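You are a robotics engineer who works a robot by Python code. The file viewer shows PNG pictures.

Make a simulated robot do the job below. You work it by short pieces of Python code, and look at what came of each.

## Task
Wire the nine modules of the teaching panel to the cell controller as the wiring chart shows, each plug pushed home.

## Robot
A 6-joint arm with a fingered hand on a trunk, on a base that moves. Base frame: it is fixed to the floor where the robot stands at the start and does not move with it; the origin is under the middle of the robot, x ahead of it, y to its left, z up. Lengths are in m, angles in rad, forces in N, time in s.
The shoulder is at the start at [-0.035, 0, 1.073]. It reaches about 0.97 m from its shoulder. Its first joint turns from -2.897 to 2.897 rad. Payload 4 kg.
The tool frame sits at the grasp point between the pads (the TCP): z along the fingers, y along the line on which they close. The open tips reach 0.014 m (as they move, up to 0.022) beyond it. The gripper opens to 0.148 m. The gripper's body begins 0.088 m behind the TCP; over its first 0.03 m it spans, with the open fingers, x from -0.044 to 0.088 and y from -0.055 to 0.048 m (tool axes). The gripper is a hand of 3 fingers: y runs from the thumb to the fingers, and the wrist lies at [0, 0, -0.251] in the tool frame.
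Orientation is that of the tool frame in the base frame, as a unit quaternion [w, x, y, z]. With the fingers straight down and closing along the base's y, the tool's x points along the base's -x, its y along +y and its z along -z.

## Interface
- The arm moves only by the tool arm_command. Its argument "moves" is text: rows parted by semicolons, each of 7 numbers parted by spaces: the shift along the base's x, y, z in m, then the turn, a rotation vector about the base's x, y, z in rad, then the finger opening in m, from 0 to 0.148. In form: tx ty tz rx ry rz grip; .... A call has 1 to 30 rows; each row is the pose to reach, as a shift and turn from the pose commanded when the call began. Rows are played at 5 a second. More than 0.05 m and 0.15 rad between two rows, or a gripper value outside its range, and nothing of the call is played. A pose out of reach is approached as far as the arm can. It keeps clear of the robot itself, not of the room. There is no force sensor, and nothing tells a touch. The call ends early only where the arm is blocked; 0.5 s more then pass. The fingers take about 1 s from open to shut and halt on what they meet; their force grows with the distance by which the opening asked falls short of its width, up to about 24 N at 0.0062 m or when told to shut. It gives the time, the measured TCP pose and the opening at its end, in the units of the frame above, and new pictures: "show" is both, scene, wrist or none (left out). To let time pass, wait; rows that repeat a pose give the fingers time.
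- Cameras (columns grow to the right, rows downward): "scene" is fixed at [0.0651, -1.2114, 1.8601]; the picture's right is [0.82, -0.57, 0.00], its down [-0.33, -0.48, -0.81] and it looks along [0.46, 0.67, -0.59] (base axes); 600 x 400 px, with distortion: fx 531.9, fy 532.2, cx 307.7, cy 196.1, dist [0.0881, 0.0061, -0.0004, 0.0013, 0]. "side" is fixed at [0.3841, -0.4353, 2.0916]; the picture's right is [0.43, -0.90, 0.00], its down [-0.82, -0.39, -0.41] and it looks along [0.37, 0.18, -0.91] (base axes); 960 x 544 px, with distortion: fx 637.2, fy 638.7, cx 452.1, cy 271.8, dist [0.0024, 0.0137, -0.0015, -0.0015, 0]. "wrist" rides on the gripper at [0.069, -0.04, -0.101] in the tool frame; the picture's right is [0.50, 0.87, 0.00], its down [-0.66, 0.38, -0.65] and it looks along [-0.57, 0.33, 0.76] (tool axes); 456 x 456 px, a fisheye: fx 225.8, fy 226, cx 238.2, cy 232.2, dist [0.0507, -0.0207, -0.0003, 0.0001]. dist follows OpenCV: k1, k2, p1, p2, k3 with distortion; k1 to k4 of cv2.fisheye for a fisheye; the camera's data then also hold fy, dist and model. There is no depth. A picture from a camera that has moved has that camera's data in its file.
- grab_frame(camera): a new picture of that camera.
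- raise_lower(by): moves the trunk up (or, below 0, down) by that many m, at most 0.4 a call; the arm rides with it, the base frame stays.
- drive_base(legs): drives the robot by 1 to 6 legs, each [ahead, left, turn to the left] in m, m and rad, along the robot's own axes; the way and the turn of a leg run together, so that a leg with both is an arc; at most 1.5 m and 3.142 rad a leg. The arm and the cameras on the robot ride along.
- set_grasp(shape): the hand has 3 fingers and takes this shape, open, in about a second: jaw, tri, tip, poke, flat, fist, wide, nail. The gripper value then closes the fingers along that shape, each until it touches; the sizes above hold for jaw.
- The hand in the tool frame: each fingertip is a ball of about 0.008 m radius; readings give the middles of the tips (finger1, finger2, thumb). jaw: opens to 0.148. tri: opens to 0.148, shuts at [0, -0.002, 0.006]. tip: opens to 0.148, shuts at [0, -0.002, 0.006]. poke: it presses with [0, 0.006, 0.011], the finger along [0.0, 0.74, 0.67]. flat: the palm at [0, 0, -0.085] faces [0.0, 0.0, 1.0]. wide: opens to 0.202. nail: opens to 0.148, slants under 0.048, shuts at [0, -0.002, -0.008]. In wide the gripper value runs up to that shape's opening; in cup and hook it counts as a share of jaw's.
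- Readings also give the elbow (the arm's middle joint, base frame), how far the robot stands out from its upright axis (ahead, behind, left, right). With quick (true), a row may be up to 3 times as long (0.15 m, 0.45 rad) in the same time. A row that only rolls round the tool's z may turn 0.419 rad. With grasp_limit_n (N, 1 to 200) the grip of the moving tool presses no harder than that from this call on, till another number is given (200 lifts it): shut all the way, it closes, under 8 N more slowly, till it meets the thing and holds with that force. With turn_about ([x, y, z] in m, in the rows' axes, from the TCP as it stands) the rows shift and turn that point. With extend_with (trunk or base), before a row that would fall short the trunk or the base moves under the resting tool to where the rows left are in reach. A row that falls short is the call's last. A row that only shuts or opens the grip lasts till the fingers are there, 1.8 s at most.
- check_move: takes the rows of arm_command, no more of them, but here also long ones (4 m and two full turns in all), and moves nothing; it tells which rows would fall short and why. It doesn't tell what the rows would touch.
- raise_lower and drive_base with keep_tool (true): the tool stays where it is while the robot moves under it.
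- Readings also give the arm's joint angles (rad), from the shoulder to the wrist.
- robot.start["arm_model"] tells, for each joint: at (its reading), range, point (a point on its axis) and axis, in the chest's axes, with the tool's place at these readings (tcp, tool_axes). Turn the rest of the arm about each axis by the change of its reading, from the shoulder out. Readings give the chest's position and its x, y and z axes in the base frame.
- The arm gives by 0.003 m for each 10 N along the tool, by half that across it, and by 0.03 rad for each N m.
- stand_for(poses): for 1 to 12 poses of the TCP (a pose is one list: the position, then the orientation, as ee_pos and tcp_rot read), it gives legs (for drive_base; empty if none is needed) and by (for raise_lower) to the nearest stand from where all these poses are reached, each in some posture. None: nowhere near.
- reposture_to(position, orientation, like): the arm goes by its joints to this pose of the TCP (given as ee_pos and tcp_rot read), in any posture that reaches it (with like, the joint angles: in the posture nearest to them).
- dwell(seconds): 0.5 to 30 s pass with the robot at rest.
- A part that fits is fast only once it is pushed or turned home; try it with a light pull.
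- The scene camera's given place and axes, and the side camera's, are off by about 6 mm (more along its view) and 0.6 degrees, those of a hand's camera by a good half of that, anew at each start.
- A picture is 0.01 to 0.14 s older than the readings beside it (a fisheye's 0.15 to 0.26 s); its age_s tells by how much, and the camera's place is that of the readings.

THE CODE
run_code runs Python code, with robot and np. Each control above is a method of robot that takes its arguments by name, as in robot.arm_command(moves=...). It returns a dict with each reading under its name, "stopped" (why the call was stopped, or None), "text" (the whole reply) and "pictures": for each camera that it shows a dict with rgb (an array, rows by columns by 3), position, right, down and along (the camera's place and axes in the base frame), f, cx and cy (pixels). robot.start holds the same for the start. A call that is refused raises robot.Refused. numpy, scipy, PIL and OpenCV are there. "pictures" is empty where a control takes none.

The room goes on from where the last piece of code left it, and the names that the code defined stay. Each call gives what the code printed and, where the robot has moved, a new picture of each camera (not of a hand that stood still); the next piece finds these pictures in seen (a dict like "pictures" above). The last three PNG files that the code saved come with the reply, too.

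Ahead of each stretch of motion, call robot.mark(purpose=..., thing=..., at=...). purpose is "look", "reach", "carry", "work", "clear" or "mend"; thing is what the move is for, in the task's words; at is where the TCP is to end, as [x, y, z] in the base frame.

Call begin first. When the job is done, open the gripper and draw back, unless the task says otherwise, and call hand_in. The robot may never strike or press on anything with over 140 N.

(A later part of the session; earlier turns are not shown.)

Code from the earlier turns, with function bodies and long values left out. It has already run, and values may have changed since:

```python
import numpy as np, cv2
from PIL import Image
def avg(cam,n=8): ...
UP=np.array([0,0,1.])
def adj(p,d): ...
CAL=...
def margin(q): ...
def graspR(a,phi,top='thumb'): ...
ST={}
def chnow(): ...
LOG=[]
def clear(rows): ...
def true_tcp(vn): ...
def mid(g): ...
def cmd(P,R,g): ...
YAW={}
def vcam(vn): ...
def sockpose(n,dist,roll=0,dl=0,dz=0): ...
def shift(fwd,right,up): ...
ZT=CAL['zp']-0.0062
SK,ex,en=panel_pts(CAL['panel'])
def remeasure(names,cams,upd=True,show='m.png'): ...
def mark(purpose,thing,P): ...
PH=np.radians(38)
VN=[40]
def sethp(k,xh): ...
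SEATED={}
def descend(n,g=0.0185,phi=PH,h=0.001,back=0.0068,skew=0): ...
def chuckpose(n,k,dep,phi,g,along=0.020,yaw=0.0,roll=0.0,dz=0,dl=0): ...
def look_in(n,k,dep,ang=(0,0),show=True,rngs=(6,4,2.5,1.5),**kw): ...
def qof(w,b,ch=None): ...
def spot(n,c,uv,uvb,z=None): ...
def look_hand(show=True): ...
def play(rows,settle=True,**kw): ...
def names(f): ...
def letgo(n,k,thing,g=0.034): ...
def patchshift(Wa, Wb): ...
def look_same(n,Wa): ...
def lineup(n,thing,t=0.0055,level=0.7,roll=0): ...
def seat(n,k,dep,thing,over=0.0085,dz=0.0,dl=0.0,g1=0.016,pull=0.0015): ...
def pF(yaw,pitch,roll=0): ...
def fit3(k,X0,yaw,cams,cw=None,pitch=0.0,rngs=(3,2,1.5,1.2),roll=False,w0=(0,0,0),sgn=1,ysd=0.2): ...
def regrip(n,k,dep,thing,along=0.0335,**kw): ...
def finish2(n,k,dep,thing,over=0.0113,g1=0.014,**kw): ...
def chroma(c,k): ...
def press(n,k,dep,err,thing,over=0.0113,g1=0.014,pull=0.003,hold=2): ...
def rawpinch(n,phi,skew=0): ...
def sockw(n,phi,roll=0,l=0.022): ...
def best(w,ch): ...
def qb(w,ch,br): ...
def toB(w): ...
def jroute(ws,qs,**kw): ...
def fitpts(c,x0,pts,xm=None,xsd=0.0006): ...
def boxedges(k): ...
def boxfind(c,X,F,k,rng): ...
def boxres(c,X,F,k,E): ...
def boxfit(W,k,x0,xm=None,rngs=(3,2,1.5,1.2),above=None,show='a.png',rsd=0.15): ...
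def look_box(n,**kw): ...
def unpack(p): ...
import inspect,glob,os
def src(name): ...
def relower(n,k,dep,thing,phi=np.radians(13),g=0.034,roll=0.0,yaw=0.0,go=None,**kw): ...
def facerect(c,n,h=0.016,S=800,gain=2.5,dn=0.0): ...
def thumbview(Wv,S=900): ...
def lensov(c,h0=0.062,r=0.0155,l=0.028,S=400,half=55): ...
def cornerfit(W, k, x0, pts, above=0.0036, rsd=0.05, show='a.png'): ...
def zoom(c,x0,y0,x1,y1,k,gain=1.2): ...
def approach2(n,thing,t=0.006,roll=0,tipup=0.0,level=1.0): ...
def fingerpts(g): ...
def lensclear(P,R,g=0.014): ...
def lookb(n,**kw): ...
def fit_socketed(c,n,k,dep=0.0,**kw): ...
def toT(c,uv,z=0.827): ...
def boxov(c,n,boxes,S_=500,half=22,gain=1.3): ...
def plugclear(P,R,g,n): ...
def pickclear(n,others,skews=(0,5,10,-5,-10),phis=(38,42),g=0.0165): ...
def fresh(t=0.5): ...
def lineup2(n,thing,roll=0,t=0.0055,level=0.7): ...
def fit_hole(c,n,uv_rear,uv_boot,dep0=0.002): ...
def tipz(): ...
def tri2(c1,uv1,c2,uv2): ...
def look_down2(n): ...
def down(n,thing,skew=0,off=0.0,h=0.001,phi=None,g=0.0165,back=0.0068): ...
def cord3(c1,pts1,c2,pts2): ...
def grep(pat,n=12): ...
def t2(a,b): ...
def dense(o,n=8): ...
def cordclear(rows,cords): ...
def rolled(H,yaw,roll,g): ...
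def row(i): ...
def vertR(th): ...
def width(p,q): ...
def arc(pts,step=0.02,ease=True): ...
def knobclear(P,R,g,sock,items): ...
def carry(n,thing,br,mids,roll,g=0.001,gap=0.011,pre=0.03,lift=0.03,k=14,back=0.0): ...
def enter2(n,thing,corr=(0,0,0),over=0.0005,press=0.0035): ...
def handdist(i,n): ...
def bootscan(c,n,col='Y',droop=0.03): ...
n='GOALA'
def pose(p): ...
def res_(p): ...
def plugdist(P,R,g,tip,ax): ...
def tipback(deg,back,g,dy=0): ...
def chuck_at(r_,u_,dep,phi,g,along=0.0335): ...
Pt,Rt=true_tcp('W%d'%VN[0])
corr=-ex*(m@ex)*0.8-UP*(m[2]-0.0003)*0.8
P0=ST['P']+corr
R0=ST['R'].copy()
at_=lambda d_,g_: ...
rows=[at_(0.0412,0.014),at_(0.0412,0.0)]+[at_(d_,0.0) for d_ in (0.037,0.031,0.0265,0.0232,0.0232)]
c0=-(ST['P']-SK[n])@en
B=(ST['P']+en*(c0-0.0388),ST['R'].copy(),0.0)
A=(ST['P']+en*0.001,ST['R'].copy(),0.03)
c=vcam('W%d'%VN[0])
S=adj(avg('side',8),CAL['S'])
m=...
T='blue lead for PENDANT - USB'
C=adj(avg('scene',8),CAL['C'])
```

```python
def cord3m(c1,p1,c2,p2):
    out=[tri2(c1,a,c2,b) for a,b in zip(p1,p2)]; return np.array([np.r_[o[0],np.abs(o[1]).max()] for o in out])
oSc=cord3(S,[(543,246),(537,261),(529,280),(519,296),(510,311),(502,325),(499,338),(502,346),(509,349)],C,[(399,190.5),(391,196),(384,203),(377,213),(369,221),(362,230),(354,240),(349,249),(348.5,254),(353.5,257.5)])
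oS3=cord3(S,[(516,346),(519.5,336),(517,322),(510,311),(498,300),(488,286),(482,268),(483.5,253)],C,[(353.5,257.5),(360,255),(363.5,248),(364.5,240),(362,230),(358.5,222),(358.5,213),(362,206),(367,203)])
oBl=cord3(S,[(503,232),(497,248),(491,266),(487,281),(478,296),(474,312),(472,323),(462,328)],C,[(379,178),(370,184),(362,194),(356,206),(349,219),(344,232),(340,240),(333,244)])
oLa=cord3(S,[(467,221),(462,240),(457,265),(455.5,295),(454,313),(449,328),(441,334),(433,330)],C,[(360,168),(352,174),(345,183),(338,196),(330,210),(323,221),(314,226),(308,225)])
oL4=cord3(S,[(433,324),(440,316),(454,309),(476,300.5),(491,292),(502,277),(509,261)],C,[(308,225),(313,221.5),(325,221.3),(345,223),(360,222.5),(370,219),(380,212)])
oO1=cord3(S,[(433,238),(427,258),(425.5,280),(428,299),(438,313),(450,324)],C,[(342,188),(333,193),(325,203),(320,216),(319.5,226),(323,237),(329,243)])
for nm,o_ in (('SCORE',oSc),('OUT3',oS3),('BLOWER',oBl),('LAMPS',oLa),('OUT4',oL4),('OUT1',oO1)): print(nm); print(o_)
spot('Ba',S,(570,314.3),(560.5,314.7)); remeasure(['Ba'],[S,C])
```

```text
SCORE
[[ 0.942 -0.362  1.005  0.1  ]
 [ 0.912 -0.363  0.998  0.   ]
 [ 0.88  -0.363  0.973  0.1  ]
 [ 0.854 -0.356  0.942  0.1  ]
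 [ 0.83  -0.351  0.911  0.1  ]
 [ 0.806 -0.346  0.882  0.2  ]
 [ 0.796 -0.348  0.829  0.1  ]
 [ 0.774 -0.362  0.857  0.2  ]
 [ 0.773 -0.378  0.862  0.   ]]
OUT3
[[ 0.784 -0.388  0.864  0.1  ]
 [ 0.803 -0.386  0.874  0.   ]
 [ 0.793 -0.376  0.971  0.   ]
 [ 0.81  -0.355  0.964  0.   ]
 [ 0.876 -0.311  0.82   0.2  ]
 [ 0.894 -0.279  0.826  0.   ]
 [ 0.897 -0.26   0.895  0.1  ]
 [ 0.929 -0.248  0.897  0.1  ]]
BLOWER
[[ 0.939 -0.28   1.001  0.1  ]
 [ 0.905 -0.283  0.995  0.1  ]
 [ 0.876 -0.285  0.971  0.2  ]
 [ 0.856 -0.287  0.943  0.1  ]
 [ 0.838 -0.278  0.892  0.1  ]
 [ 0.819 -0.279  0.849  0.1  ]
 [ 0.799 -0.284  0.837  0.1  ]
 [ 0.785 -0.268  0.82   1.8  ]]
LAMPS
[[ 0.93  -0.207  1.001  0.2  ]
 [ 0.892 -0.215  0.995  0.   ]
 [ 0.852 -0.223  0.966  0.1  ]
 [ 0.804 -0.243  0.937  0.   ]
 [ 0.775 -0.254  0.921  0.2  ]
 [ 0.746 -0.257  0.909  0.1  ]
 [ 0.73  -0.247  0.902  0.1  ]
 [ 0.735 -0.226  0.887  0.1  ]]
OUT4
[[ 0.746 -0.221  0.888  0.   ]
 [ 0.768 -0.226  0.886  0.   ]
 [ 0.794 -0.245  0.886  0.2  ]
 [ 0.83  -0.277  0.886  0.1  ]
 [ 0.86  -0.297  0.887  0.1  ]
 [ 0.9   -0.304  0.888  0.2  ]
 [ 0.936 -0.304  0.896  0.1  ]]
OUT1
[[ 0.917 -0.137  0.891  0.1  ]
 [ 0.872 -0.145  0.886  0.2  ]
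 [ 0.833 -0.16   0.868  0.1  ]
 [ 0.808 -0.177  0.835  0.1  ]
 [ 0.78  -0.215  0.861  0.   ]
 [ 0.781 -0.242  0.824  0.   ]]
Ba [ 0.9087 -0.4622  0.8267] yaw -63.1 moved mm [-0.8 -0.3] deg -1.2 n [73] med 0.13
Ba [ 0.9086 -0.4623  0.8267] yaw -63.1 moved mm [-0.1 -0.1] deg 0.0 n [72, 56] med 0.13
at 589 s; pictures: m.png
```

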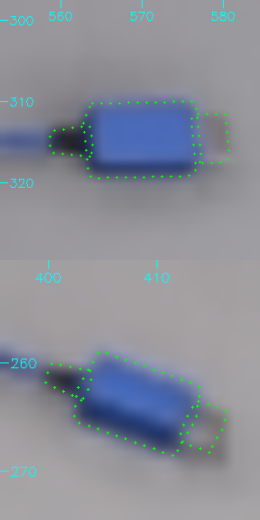

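```python
ch0=chnow(); print(ch0, ST['r']['robot x, y, heading'] if 'robot x, y, heading' in ST['r'] else [k for k in ST['r']])
cR=dense(np.array([[0.942,-0.362,1.005],[0.912,-0.363,0.998],[0.88,-0.363,0.973],[0.854,-0.356,0.942],[0.83,-0.351,0.911],[0.806,-0.346,0.882],[0.785,-0.35,0.866],[0.773,-0.37,0.86],[0.784,-0.388,0.864],[0.803,-0.386,0.874],[0.83,-0.355,0.885],[0.86,-0.305,0.888],[0.897,-0.26,0.895],[0.929,-0.248,0.897]]))
cL=dense(np.vstack([oLa[:,:3],oL4[:,:3]])); cBl=dense(oBl)
def chat(bx,by): return (ch0[0]+np.array([bx-0.2057,by-0.1154,0]),)+tuple(ch0[1:])
def pp(X,yaw,phi,h=0.002,g=0.024,back=0.008):
    a=np.array([np.cos(yaw),np.sin(yaw),0]); R=graspR(a,phi); m=np.array([X[0],X[1],ZT+h])-a*back; return (m-R@mid(g),R,g)
print('mid',mid(0.022),mid(0.03))
for ph_ in (62,68,74): 
    H=pp(CAL['Ba'],YAW['Ba'],np.radians(ph_)); print(ph_,cordclear([H],[cR,cL,cBl]),np.round(clear([H]),3))
sethp('B',np.array([0,0.001,0.013,np.radians(38),0,0]))
for bx,by in ((0.29,-0.30),(0.29,-0.38),(0.33,-0.36),(0.33,-0.44),(0.26,-0.34)):
    ch=chat(bx,by); s_='%.2f %.2f'%(bx,by)
    poses=[pp(CAL['Ba'],YAW['Ba'],np.radians(62)),pp(CAL['Ba'],YAW['Ba'],np.radians(68)),pp(CAL['Ba'],YAW['Ba'],np.radians(74)),pp((0.72,-0.46),np.radians(-63),PH),sockpose('PENDANT',0.0)+(0,),chuckpose('PENDANT','B',0.003,np.radians(13),0.03,along=0.04)]
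    for w in poses:
        q=qof(w,-1,ch); s_+=' | '+('none' if q is None else '%s %.2f'%(np.round(q[4:],2).tolist(),margin(q)))
    print(s_)
```

```text
(array([0.1384, 0.1151, 1.0771]), array([[ 0.9857,  0.0016,  0.1686],
       [-0.0016,  1.    , -0.0003],
       [-0.1686,  0.    ,  0.9857]])) [0.198, 0.1134, -0.003]
mid [0.     0.0095 0.006 ] [0.     0.0115 0.006 ]
62 [[101 -27 171  69 172  39]] [[-0.005  0.049  0.092  0.958]]
68 [[112 -13 181  80 183  57]] [[-0.005  0.047  0.089  0.981]]
74 [[122   2 191  90 194  77]] [[-0.005  0.044  0.084  1.005]]
0.29 -0.30 | [2.47, -0.66, 1.52] 0.39 | [2.68, -0.71, 1.31] 0.18 | [2.86, -0.79, 1.13] 0.00 | [1.29, -0.86, 2.93] 0.07 | [1.48, -0.34, 1.84] 0.87 | [0.53, -0.91, 2.8] 0.20
0.29 -0.38 | [2.44, -0.73, 1.66] 0.43 | [2.63, -0.75, 1.46] 0.23 | [2.81, -0.8, 1.29] 0.06 | [1.51, -0.92, 2.88] 0.12 | [1.7, -0.45, 1.67] 1.03 | [0.73, -0.9, 2.65] 0.35
0.33 -0.36 | [2.36, -0.64, 1.73] 0.51 | [2.58, -0.65, 1.51] 0.29 | [2.78, -0.69, 1.3] 0.08 | [1.41, -0.93, 3.02] -0.01 | [1.52, -0.46, 1.87] 0.85 | [0.7, -0.98, 2.72] 0.29
0.33 -0.44 | [2.36, -0.73, 1.84] 0.50 | [2.55, -0.72, 1.65] 0.31 | [2.74, -0.74, 1.46] 0.13 | [1.64, -0.98, 2.95] 0.06 | [1.72, -0.56, 1.72] 1.05 | [0.88, -0.97, 2.57] 0.44
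0.26 -0.34 | [2.51, -0.76, 1.51] 0.36 | [2.69, -0.81, 1.33] 0.17 | [2.85, -0.88, 1.18] 0.01 | [1.45, -0.88, 2.82] 0.18 | [1.72, -0.37, 1.6] 1.06 | [0.62, -0.85, 2.71] 0.30
at 589 s; pictures: none, as the robot has not moved
```

```python
for n in ['cur','cmd','play','fresh','mark','line','arc','jroute','setcmd','letgo','pp','chat','pinchpose','graspR','vertR','hover','down','pick','carry','go_sock']:
    try:
        print(src(n))
    except Exception as e:
        print(n,'ERR',e)
```

```text
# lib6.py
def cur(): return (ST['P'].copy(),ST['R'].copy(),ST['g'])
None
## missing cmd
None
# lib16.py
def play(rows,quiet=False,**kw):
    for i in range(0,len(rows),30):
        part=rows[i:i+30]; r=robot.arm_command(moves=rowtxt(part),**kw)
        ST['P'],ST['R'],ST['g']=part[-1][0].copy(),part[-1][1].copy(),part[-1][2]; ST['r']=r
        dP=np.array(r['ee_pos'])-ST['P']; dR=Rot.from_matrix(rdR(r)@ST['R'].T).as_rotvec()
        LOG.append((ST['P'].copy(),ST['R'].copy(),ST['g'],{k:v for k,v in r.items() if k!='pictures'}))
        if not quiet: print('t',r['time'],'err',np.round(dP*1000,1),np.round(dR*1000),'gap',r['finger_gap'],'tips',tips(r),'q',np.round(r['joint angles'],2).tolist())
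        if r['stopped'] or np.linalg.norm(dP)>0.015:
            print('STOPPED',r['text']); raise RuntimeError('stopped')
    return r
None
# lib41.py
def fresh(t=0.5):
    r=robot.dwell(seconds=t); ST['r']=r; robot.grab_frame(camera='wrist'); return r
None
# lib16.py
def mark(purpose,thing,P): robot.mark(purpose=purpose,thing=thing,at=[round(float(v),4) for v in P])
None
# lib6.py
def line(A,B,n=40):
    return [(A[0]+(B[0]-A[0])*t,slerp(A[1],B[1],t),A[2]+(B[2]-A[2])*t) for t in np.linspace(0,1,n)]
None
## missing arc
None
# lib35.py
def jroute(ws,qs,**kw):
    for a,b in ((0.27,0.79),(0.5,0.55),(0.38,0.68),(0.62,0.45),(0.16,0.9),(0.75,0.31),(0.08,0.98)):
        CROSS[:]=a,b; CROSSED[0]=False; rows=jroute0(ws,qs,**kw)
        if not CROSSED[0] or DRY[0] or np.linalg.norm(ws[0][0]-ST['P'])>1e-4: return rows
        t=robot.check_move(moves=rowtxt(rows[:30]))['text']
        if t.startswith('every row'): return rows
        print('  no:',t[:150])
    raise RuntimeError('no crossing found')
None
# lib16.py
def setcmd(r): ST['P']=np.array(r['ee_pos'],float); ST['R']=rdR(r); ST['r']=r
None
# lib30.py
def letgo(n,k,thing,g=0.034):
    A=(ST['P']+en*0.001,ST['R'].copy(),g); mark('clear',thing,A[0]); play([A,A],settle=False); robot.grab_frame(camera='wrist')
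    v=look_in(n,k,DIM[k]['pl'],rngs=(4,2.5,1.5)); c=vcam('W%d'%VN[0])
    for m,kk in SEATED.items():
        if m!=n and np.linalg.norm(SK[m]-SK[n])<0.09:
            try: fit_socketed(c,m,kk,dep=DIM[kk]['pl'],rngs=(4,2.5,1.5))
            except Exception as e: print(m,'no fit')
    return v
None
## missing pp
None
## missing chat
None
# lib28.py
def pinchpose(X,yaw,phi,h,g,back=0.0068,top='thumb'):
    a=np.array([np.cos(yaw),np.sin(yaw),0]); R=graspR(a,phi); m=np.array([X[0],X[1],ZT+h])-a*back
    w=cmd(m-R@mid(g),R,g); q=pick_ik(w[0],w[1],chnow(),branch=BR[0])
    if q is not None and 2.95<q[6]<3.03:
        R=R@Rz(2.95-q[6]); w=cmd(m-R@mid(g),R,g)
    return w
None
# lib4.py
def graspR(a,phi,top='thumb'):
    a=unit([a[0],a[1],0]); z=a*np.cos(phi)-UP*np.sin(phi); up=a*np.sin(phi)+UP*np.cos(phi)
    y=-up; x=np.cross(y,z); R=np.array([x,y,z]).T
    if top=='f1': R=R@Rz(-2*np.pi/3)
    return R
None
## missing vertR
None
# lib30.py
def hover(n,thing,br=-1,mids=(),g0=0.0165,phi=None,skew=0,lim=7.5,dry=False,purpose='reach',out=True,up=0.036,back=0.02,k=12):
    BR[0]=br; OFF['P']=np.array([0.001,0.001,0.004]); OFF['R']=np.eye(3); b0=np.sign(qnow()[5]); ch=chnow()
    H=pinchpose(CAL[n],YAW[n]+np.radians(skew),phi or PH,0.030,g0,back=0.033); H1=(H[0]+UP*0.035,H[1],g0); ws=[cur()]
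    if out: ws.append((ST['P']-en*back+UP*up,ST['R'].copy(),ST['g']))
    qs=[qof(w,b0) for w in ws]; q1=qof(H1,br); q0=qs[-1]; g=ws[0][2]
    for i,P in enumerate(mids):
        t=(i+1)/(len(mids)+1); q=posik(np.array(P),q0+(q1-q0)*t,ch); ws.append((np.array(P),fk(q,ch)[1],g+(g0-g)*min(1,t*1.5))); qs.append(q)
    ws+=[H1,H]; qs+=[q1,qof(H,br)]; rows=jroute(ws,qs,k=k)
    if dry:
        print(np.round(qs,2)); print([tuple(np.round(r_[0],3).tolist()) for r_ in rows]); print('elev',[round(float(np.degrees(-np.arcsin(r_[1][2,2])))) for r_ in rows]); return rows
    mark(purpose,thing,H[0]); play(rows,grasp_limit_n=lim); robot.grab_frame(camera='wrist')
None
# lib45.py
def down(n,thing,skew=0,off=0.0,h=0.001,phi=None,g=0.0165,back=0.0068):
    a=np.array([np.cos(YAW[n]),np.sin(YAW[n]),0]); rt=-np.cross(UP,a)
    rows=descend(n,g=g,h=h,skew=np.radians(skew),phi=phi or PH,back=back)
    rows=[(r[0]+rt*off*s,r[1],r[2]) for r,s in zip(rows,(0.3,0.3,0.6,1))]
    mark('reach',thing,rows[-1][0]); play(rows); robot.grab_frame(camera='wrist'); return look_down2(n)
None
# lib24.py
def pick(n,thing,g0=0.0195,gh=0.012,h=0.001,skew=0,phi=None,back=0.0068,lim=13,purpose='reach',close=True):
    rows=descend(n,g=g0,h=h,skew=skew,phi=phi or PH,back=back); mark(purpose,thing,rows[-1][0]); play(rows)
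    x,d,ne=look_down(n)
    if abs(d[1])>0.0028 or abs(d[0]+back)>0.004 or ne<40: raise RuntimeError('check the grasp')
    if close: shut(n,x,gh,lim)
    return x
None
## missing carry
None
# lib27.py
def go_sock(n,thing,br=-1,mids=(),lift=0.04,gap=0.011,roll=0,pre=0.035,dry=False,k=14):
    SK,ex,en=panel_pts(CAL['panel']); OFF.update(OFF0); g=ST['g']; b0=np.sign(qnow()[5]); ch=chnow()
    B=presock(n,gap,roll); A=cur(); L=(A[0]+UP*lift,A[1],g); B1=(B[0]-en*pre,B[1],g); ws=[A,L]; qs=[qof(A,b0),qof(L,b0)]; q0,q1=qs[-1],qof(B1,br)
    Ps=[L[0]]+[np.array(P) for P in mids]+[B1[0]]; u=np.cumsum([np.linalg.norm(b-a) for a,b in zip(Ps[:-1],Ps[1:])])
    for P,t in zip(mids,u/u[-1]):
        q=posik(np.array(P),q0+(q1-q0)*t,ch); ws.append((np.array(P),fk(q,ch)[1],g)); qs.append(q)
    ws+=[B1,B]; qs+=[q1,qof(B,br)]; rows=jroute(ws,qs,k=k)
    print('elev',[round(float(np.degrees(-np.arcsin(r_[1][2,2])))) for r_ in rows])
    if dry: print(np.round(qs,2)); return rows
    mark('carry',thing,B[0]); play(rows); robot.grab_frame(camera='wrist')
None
at 589 s; pictures: none, as the robot has not moved
```

```python
import inspect
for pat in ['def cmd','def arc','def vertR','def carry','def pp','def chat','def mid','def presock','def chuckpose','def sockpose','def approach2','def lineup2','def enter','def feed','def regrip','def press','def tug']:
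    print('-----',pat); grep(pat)
for n in ['jroute0','qof','posik','margin','clear','shift','descend','look_down','look_down2','shut','presock','approach2','enter','feed','regrip','press','tug','look_box','lookb','look_same','cornerfit','boxfit','sethp']:
    try: src(n)
    except Exception as e: print(n,'ERR',e)
```

```text
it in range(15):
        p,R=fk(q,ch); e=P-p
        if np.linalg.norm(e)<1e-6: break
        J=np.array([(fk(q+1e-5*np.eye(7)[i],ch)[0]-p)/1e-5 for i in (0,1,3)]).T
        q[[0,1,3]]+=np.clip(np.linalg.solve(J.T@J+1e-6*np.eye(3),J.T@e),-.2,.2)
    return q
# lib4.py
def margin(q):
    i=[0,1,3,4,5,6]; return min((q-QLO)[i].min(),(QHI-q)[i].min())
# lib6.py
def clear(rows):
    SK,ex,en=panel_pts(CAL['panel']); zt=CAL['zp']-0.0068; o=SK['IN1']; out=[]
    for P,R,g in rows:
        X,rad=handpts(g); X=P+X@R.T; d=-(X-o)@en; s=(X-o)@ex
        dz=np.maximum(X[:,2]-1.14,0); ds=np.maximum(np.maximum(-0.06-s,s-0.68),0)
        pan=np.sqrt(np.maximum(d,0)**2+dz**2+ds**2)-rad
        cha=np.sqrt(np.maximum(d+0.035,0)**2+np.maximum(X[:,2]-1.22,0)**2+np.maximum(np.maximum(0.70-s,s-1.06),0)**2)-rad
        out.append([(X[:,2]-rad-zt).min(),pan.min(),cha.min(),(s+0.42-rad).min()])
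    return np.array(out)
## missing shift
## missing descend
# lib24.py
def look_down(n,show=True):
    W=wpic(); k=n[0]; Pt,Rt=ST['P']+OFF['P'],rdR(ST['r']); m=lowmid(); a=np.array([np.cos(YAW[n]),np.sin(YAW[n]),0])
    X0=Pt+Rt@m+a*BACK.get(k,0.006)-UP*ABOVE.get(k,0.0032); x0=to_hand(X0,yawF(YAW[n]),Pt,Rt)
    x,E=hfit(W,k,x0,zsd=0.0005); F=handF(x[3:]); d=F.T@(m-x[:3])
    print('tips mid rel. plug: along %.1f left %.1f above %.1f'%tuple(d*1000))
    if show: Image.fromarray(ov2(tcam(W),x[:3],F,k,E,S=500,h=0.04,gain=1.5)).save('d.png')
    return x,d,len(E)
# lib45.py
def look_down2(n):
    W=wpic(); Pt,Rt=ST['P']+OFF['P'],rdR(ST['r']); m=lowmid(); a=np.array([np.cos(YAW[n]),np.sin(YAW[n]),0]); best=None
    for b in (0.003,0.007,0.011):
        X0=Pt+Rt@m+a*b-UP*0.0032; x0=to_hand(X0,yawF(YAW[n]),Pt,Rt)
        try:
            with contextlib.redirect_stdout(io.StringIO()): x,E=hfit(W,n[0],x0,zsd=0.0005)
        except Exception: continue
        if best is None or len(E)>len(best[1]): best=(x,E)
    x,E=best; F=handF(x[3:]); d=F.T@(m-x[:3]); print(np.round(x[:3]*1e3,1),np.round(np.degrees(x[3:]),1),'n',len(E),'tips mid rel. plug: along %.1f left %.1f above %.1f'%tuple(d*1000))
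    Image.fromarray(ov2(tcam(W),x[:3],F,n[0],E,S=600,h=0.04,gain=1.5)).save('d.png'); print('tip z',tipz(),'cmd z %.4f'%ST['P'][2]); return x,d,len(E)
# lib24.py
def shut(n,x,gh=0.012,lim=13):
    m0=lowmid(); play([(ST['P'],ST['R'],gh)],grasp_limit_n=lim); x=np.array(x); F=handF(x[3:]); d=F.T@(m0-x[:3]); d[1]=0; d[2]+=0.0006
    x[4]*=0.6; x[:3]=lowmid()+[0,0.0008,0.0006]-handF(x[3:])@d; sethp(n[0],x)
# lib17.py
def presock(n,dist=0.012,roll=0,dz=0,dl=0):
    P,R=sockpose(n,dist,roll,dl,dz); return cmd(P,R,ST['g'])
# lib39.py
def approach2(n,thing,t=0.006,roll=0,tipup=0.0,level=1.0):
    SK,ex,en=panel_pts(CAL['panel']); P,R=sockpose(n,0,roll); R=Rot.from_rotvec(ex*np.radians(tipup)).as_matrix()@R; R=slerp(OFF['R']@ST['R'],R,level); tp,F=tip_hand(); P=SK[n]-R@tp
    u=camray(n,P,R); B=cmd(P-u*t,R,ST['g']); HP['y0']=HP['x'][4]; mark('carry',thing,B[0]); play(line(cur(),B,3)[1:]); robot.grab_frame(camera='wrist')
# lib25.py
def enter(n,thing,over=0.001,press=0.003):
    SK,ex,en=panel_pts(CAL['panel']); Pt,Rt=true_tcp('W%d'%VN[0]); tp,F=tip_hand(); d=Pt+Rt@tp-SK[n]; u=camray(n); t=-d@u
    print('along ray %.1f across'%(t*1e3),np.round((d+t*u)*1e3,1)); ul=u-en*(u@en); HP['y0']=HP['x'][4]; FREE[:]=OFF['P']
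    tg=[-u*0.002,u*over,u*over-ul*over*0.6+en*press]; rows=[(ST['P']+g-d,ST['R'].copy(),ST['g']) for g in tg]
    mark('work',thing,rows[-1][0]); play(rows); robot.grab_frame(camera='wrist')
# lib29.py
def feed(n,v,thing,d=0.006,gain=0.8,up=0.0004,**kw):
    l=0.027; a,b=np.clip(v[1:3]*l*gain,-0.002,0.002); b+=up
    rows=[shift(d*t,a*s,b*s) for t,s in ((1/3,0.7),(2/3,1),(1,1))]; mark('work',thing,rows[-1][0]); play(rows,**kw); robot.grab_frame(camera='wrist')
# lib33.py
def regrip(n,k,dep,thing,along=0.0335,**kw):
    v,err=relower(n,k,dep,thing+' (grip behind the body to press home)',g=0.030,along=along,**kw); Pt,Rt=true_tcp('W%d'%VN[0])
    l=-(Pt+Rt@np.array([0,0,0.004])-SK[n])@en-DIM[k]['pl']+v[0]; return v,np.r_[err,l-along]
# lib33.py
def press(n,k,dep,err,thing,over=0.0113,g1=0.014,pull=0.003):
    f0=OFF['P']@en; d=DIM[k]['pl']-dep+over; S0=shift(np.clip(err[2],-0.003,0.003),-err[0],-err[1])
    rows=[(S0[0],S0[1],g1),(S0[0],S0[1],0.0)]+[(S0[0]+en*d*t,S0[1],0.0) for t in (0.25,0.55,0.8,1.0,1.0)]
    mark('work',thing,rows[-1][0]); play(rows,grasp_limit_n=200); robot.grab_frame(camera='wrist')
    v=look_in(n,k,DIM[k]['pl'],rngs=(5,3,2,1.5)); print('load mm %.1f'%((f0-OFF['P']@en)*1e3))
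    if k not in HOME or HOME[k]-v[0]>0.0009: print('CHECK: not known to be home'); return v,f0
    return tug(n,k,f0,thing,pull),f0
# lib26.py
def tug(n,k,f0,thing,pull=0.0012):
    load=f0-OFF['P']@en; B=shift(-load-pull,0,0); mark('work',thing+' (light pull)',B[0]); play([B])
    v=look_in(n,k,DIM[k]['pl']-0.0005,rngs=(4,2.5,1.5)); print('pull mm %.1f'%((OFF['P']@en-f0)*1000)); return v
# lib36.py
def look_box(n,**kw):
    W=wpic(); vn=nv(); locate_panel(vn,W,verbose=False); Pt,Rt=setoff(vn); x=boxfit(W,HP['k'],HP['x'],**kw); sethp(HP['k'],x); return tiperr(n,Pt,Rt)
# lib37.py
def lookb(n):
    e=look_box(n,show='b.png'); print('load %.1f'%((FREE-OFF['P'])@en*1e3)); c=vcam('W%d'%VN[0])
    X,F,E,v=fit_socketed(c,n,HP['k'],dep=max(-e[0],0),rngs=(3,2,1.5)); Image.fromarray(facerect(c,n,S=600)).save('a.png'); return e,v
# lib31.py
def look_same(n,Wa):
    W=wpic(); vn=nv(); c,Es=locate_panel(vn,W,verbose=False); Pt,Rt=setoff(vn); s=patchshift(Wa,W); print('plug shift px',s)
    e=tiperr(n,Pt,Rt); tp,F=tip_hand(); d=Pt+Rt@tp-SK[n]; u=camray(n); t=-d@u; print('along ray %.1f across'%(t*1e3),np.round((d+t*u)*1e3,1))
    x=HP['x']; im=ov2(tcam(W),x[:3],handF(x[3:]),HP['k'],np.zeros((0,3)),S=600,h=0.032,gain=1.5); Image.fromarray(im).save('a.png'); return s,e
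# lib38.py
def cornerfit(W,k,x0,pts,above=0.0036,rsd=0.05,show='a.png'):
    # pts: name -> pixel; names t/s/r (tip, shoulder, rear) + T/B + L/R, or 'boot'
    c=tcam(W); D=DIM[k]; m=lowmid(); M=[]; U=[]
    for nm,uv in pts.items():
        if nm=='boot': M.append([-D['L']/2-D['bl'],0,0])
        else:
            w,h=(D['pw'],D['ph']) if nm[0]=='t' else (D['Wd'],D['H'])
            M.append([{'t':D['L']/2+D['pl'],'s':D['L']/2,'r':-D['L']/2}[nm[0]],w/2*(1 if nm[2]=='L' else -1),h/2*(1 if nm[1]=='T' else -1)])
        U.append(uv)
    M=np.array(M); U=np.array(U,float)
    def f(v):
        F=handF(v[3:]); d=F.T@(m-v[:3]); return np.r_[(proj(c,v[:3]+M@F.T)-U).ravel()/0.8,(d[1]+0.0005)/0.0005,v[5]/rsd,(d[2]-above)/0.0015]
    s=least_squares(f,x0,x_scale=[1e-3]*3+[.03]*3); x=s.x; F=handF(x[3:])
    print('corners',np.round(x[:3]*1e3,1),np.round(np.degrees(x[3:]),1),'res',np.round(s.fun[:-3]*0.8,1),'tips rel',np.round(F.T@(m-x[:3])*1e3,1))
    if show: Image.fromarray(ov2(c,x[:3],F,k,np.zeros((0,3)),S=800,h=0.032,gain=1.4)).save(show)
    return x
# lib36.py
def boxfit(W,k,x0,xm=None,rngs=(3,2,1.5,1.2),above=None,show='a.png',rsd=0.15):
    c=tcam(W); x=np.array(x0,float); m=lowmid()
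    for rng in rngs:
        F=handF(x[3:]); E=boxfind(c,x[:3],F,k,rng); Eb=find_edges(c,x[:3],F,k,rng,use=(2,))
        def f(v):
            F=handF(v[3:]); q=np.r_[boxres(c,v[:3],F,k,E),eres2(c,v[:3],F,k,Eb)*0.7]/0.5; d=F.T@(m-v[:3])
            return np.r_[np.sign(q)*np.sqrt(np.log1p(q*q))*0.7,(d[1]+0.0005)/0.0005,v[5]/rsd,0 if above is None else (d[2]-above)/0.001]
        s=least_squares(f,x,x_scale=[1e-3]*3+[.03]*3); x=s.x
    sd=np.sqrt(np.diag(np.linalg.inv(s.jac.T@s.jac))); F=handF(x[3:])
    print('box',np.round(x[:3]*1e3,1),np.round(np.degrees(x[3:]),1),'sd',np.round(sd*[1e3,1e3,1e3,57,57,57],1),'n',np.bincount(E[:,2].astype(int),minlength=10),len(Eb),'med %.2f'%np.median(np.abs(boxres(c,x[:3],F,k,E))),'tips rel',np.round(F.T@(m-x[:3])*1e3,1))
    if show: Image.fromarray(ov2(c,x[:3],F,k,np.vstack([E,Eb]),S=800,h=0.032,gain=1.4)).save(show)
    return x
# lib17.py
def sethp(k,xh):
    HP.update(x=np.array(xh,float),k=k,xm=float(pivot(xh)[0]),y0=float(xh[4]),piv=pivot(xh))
at 589 s; pictures: none, as the robot has not moved
```

```python
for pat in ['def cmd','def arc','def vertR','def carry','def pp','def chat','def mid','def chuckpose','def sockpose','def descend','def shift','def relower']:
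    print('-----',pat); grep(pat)
src('jroute0'); src('qof')
import dis
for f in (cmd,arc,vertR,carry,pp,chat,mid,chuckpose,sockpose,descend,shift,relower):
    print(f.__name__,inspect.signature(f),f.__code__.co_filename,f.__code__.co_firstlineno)
```

```text
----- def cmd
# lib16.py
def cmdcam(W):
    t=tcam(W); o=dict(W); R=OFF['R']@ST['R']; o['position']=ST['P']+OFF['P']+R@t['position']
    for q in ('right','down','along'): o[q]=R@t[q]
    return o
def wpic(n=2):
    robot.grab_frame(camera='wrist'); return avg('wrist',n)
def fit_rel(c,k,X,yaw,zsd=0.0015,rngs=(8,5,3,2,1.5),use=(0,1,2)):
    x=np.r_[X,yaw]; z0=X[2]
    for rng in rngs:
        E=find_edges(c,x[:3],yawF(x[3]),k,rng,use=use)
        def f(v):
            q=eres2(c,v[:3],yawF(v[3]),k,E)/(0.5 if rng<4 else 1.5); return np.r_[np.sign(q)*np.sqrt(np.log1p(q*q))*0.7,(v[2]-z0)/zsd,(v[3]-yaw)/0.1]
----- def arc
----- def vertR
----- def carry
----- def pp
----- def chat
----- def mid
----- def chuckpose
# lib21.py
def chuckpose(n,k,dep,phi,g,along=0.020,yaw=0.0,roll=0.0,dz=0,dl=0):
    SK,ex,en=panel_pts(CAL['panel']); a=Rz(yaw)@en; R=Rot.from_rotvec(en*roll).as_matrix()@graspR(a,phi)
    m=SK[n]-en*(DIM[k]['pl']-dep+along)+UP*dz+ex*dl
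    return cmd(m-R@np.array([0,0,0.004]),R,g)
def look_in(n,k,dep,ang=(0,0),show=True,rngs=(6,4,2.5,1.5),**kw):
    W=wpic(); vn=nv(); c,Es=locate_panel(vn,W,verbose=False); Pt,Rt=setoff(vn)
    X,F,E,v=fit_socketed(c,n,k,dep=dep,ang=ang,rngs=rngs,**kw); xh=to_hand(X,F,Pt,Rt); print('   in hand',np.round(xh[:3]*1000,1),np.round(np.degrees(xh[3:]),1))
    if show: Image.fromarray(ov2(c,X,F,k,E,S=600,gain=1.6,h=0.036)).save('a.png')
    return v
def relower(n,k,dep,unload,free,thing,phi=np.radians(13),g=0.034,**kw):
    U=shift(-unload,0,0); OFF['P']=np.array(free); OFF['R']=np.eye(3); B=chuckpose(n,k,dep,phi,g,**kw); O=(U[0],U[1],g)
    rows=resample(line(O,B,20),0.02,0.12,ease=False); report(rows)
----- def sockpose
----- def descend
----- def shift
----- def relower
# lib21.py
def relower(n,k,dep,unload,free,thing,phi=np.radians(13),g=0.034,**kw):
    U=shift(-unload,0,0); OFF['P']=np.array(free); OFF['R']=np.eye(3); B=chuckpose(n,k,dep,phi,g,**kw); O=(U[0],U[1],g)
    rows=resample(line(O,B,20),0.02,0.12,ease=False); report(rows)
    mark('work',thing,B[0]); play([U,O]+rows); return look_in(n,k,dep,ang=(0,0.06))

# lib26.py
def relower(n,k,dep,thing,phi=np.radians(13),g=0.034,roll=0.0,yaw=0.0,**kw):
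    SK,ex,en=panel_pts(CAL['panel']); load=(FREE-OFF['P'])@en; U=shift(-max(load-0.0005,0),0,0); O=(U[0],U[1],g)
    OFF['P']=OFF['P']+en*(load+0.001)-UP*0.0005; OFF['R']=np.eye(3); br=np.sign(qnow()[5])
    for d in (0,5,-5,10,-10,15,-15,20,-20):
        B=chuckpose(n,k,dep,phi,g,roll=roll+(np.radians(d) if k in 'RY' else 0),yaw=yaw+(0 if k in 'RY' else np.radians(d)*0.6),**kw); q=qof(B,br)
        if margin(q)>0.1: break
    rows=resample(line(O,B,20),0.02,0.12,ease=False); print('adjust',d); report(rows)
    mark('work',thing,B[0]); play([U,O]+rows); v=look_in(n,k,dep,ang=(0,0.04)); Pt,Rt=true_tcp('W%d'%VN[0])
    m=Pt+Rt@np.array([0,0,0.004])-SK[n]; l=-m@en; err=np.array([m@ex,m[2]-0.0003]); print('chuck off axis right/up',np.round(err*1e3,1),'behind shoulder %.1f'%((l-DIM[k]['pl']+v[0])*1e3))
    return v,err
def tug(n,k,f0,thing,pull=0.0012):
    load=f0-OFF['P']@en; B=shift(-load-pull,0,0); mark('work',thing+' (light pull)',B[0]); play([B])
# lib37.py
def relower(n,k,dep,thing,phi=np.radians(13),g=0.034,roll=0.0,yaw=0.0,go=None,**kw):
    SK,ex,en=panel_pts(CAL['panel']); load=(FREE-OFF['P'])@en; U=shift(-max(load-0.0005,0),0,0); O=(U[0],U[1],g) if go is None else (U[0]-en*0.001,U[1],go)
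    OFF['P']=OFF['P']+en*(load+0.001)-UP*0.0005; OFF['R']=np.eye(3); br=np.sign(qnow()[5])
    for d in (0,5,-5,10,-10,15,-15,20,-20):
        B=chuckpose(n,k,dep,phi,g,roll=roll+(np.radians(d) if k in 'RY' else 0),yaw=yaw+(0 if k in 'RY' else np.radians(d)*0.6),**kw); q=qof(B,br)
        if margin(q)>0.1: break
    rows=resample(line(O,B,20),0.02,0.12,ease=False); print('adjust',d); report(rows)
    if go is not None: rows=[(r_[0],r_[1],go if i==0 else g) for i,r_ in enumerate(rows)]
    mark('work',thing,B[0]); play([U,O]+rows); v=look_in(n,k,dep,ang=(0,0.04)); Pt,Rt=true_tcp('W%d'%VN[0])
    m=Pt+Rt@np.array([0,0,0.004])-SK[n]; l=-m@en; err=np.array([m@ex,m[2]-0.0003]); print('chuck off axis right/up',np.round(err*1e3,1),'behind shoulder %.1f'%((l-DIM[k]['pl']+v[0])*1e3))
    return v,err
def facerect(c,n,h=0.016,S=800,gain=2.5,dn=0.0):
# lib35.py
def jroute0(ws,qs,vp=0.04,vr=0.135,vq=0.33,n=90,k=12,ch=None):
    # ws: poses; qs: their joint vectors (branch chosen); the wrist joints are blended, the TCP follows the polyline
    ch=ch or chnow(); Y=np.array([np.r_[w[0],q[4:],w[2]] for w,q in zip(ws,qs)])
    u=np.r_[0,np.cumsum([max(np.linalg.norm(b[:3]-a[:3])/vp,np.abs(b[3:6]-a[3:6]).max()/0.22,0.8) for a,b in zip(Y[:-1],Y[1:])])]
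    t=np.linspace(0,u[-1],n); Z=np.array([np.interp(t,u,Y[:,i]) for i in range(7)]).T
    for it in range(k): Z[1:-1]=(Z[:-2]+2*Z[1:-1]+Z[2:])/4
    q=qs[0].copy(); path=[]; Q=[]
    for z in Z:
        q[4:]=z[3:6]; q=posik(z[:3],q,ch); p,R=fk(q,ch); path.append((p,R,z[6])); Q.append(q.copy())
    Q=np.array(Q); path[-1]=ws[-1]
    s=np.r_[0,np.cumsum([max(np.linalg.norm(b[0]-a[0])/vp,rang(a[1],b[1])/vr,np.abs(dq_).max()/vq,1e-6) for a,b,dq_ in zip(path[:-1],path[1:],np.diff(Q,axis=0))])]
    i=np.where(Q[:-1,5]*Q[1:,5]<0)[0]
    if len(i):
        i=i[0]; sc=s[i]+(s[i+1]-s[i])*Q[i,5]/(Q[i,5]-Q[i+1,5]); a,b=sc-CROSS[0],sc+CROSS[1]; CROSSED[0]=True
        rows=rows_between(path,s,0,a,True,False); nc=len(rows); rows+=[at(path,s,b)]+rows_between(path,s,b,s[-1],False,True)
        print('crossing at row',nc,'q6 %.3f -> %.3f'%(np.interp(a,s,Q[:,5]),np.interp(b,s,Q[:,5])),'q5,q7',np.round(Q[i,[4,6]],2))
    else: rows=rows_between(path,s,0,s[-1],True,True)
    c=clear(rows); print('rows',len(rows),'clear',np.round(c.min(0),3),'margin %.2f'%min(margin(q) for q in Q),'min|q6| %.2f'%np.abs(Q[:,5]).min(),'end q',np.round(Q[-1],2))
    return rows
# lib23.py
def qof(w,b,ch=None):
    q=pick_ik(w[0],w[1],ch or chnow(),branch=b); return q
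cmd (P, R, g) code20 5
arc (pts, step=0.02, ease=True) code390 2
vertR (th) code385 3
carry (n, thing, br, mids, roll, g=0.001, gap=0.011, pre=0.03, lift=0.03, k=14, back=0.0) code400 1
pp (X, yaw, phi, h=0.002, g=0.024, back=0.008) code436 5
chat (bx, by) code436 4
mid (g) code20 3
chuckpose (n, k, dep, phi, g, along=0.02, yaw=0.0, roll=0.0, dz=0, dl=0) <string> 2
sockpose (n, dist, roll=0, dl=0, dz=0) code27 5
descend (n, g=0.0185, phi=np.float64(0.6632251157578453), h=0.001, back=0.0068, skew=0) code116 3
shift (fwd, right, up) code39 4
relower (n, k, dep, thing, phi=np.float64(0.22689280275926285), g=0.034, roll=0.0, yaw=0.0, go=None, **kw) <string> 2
at 589 s; pictures: none, as the robot has not moved
```

```python
S=adj(avg('side',8),CAL['S']); C=adj(avg('scene',8),CAL['C'])
Image.fromarray(np.clip(S['rgb'],0,255).astype(np.uint8)).resize((1920,1088),Image.LANCZOS).save('a.png')
Image.fromarray(np.clip(C['rgb'],0,255).astype(np.uint8)).resize((1500,1000),Image.LANCZOS).save('b.png')
print(ST['r']['text'])
```

```text
time: 589.3
ee_pos: [0.8896, 0.1806, 1.0039]
tcp_rot: [-0.222, 0.696, -0.293, 0.617]
finger_gap: 0.0298
shape: tri
fingertips: [[0.0199, 0.0126, 0.0057], [-0.0203, 0.0118, 0.006], [0.0007, -0.0226, 0.0062]]
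joint angles: [-0.166, 0.572, 0.0, 1.899, 0.269, -0.946, 2.154]
elbow: [0.4447, 0.1531, 1.3204]
trunk travel left (down, up): [-0.225, 0.092]
robot x, y, heading: [0.198, 0.1134, -0.003]
stands out: [0.708, 0.302, 0.356, 0.26]
chest position: [0.1384, 0.1151, 1.0771]
chest axes: [[0.9857, -0.0016, -0.1686], [0.0016, 1.0, 0.0], [0.1686, -0.0003, 0.9857]]
at 589 s; pictures: a.png, b.png
```

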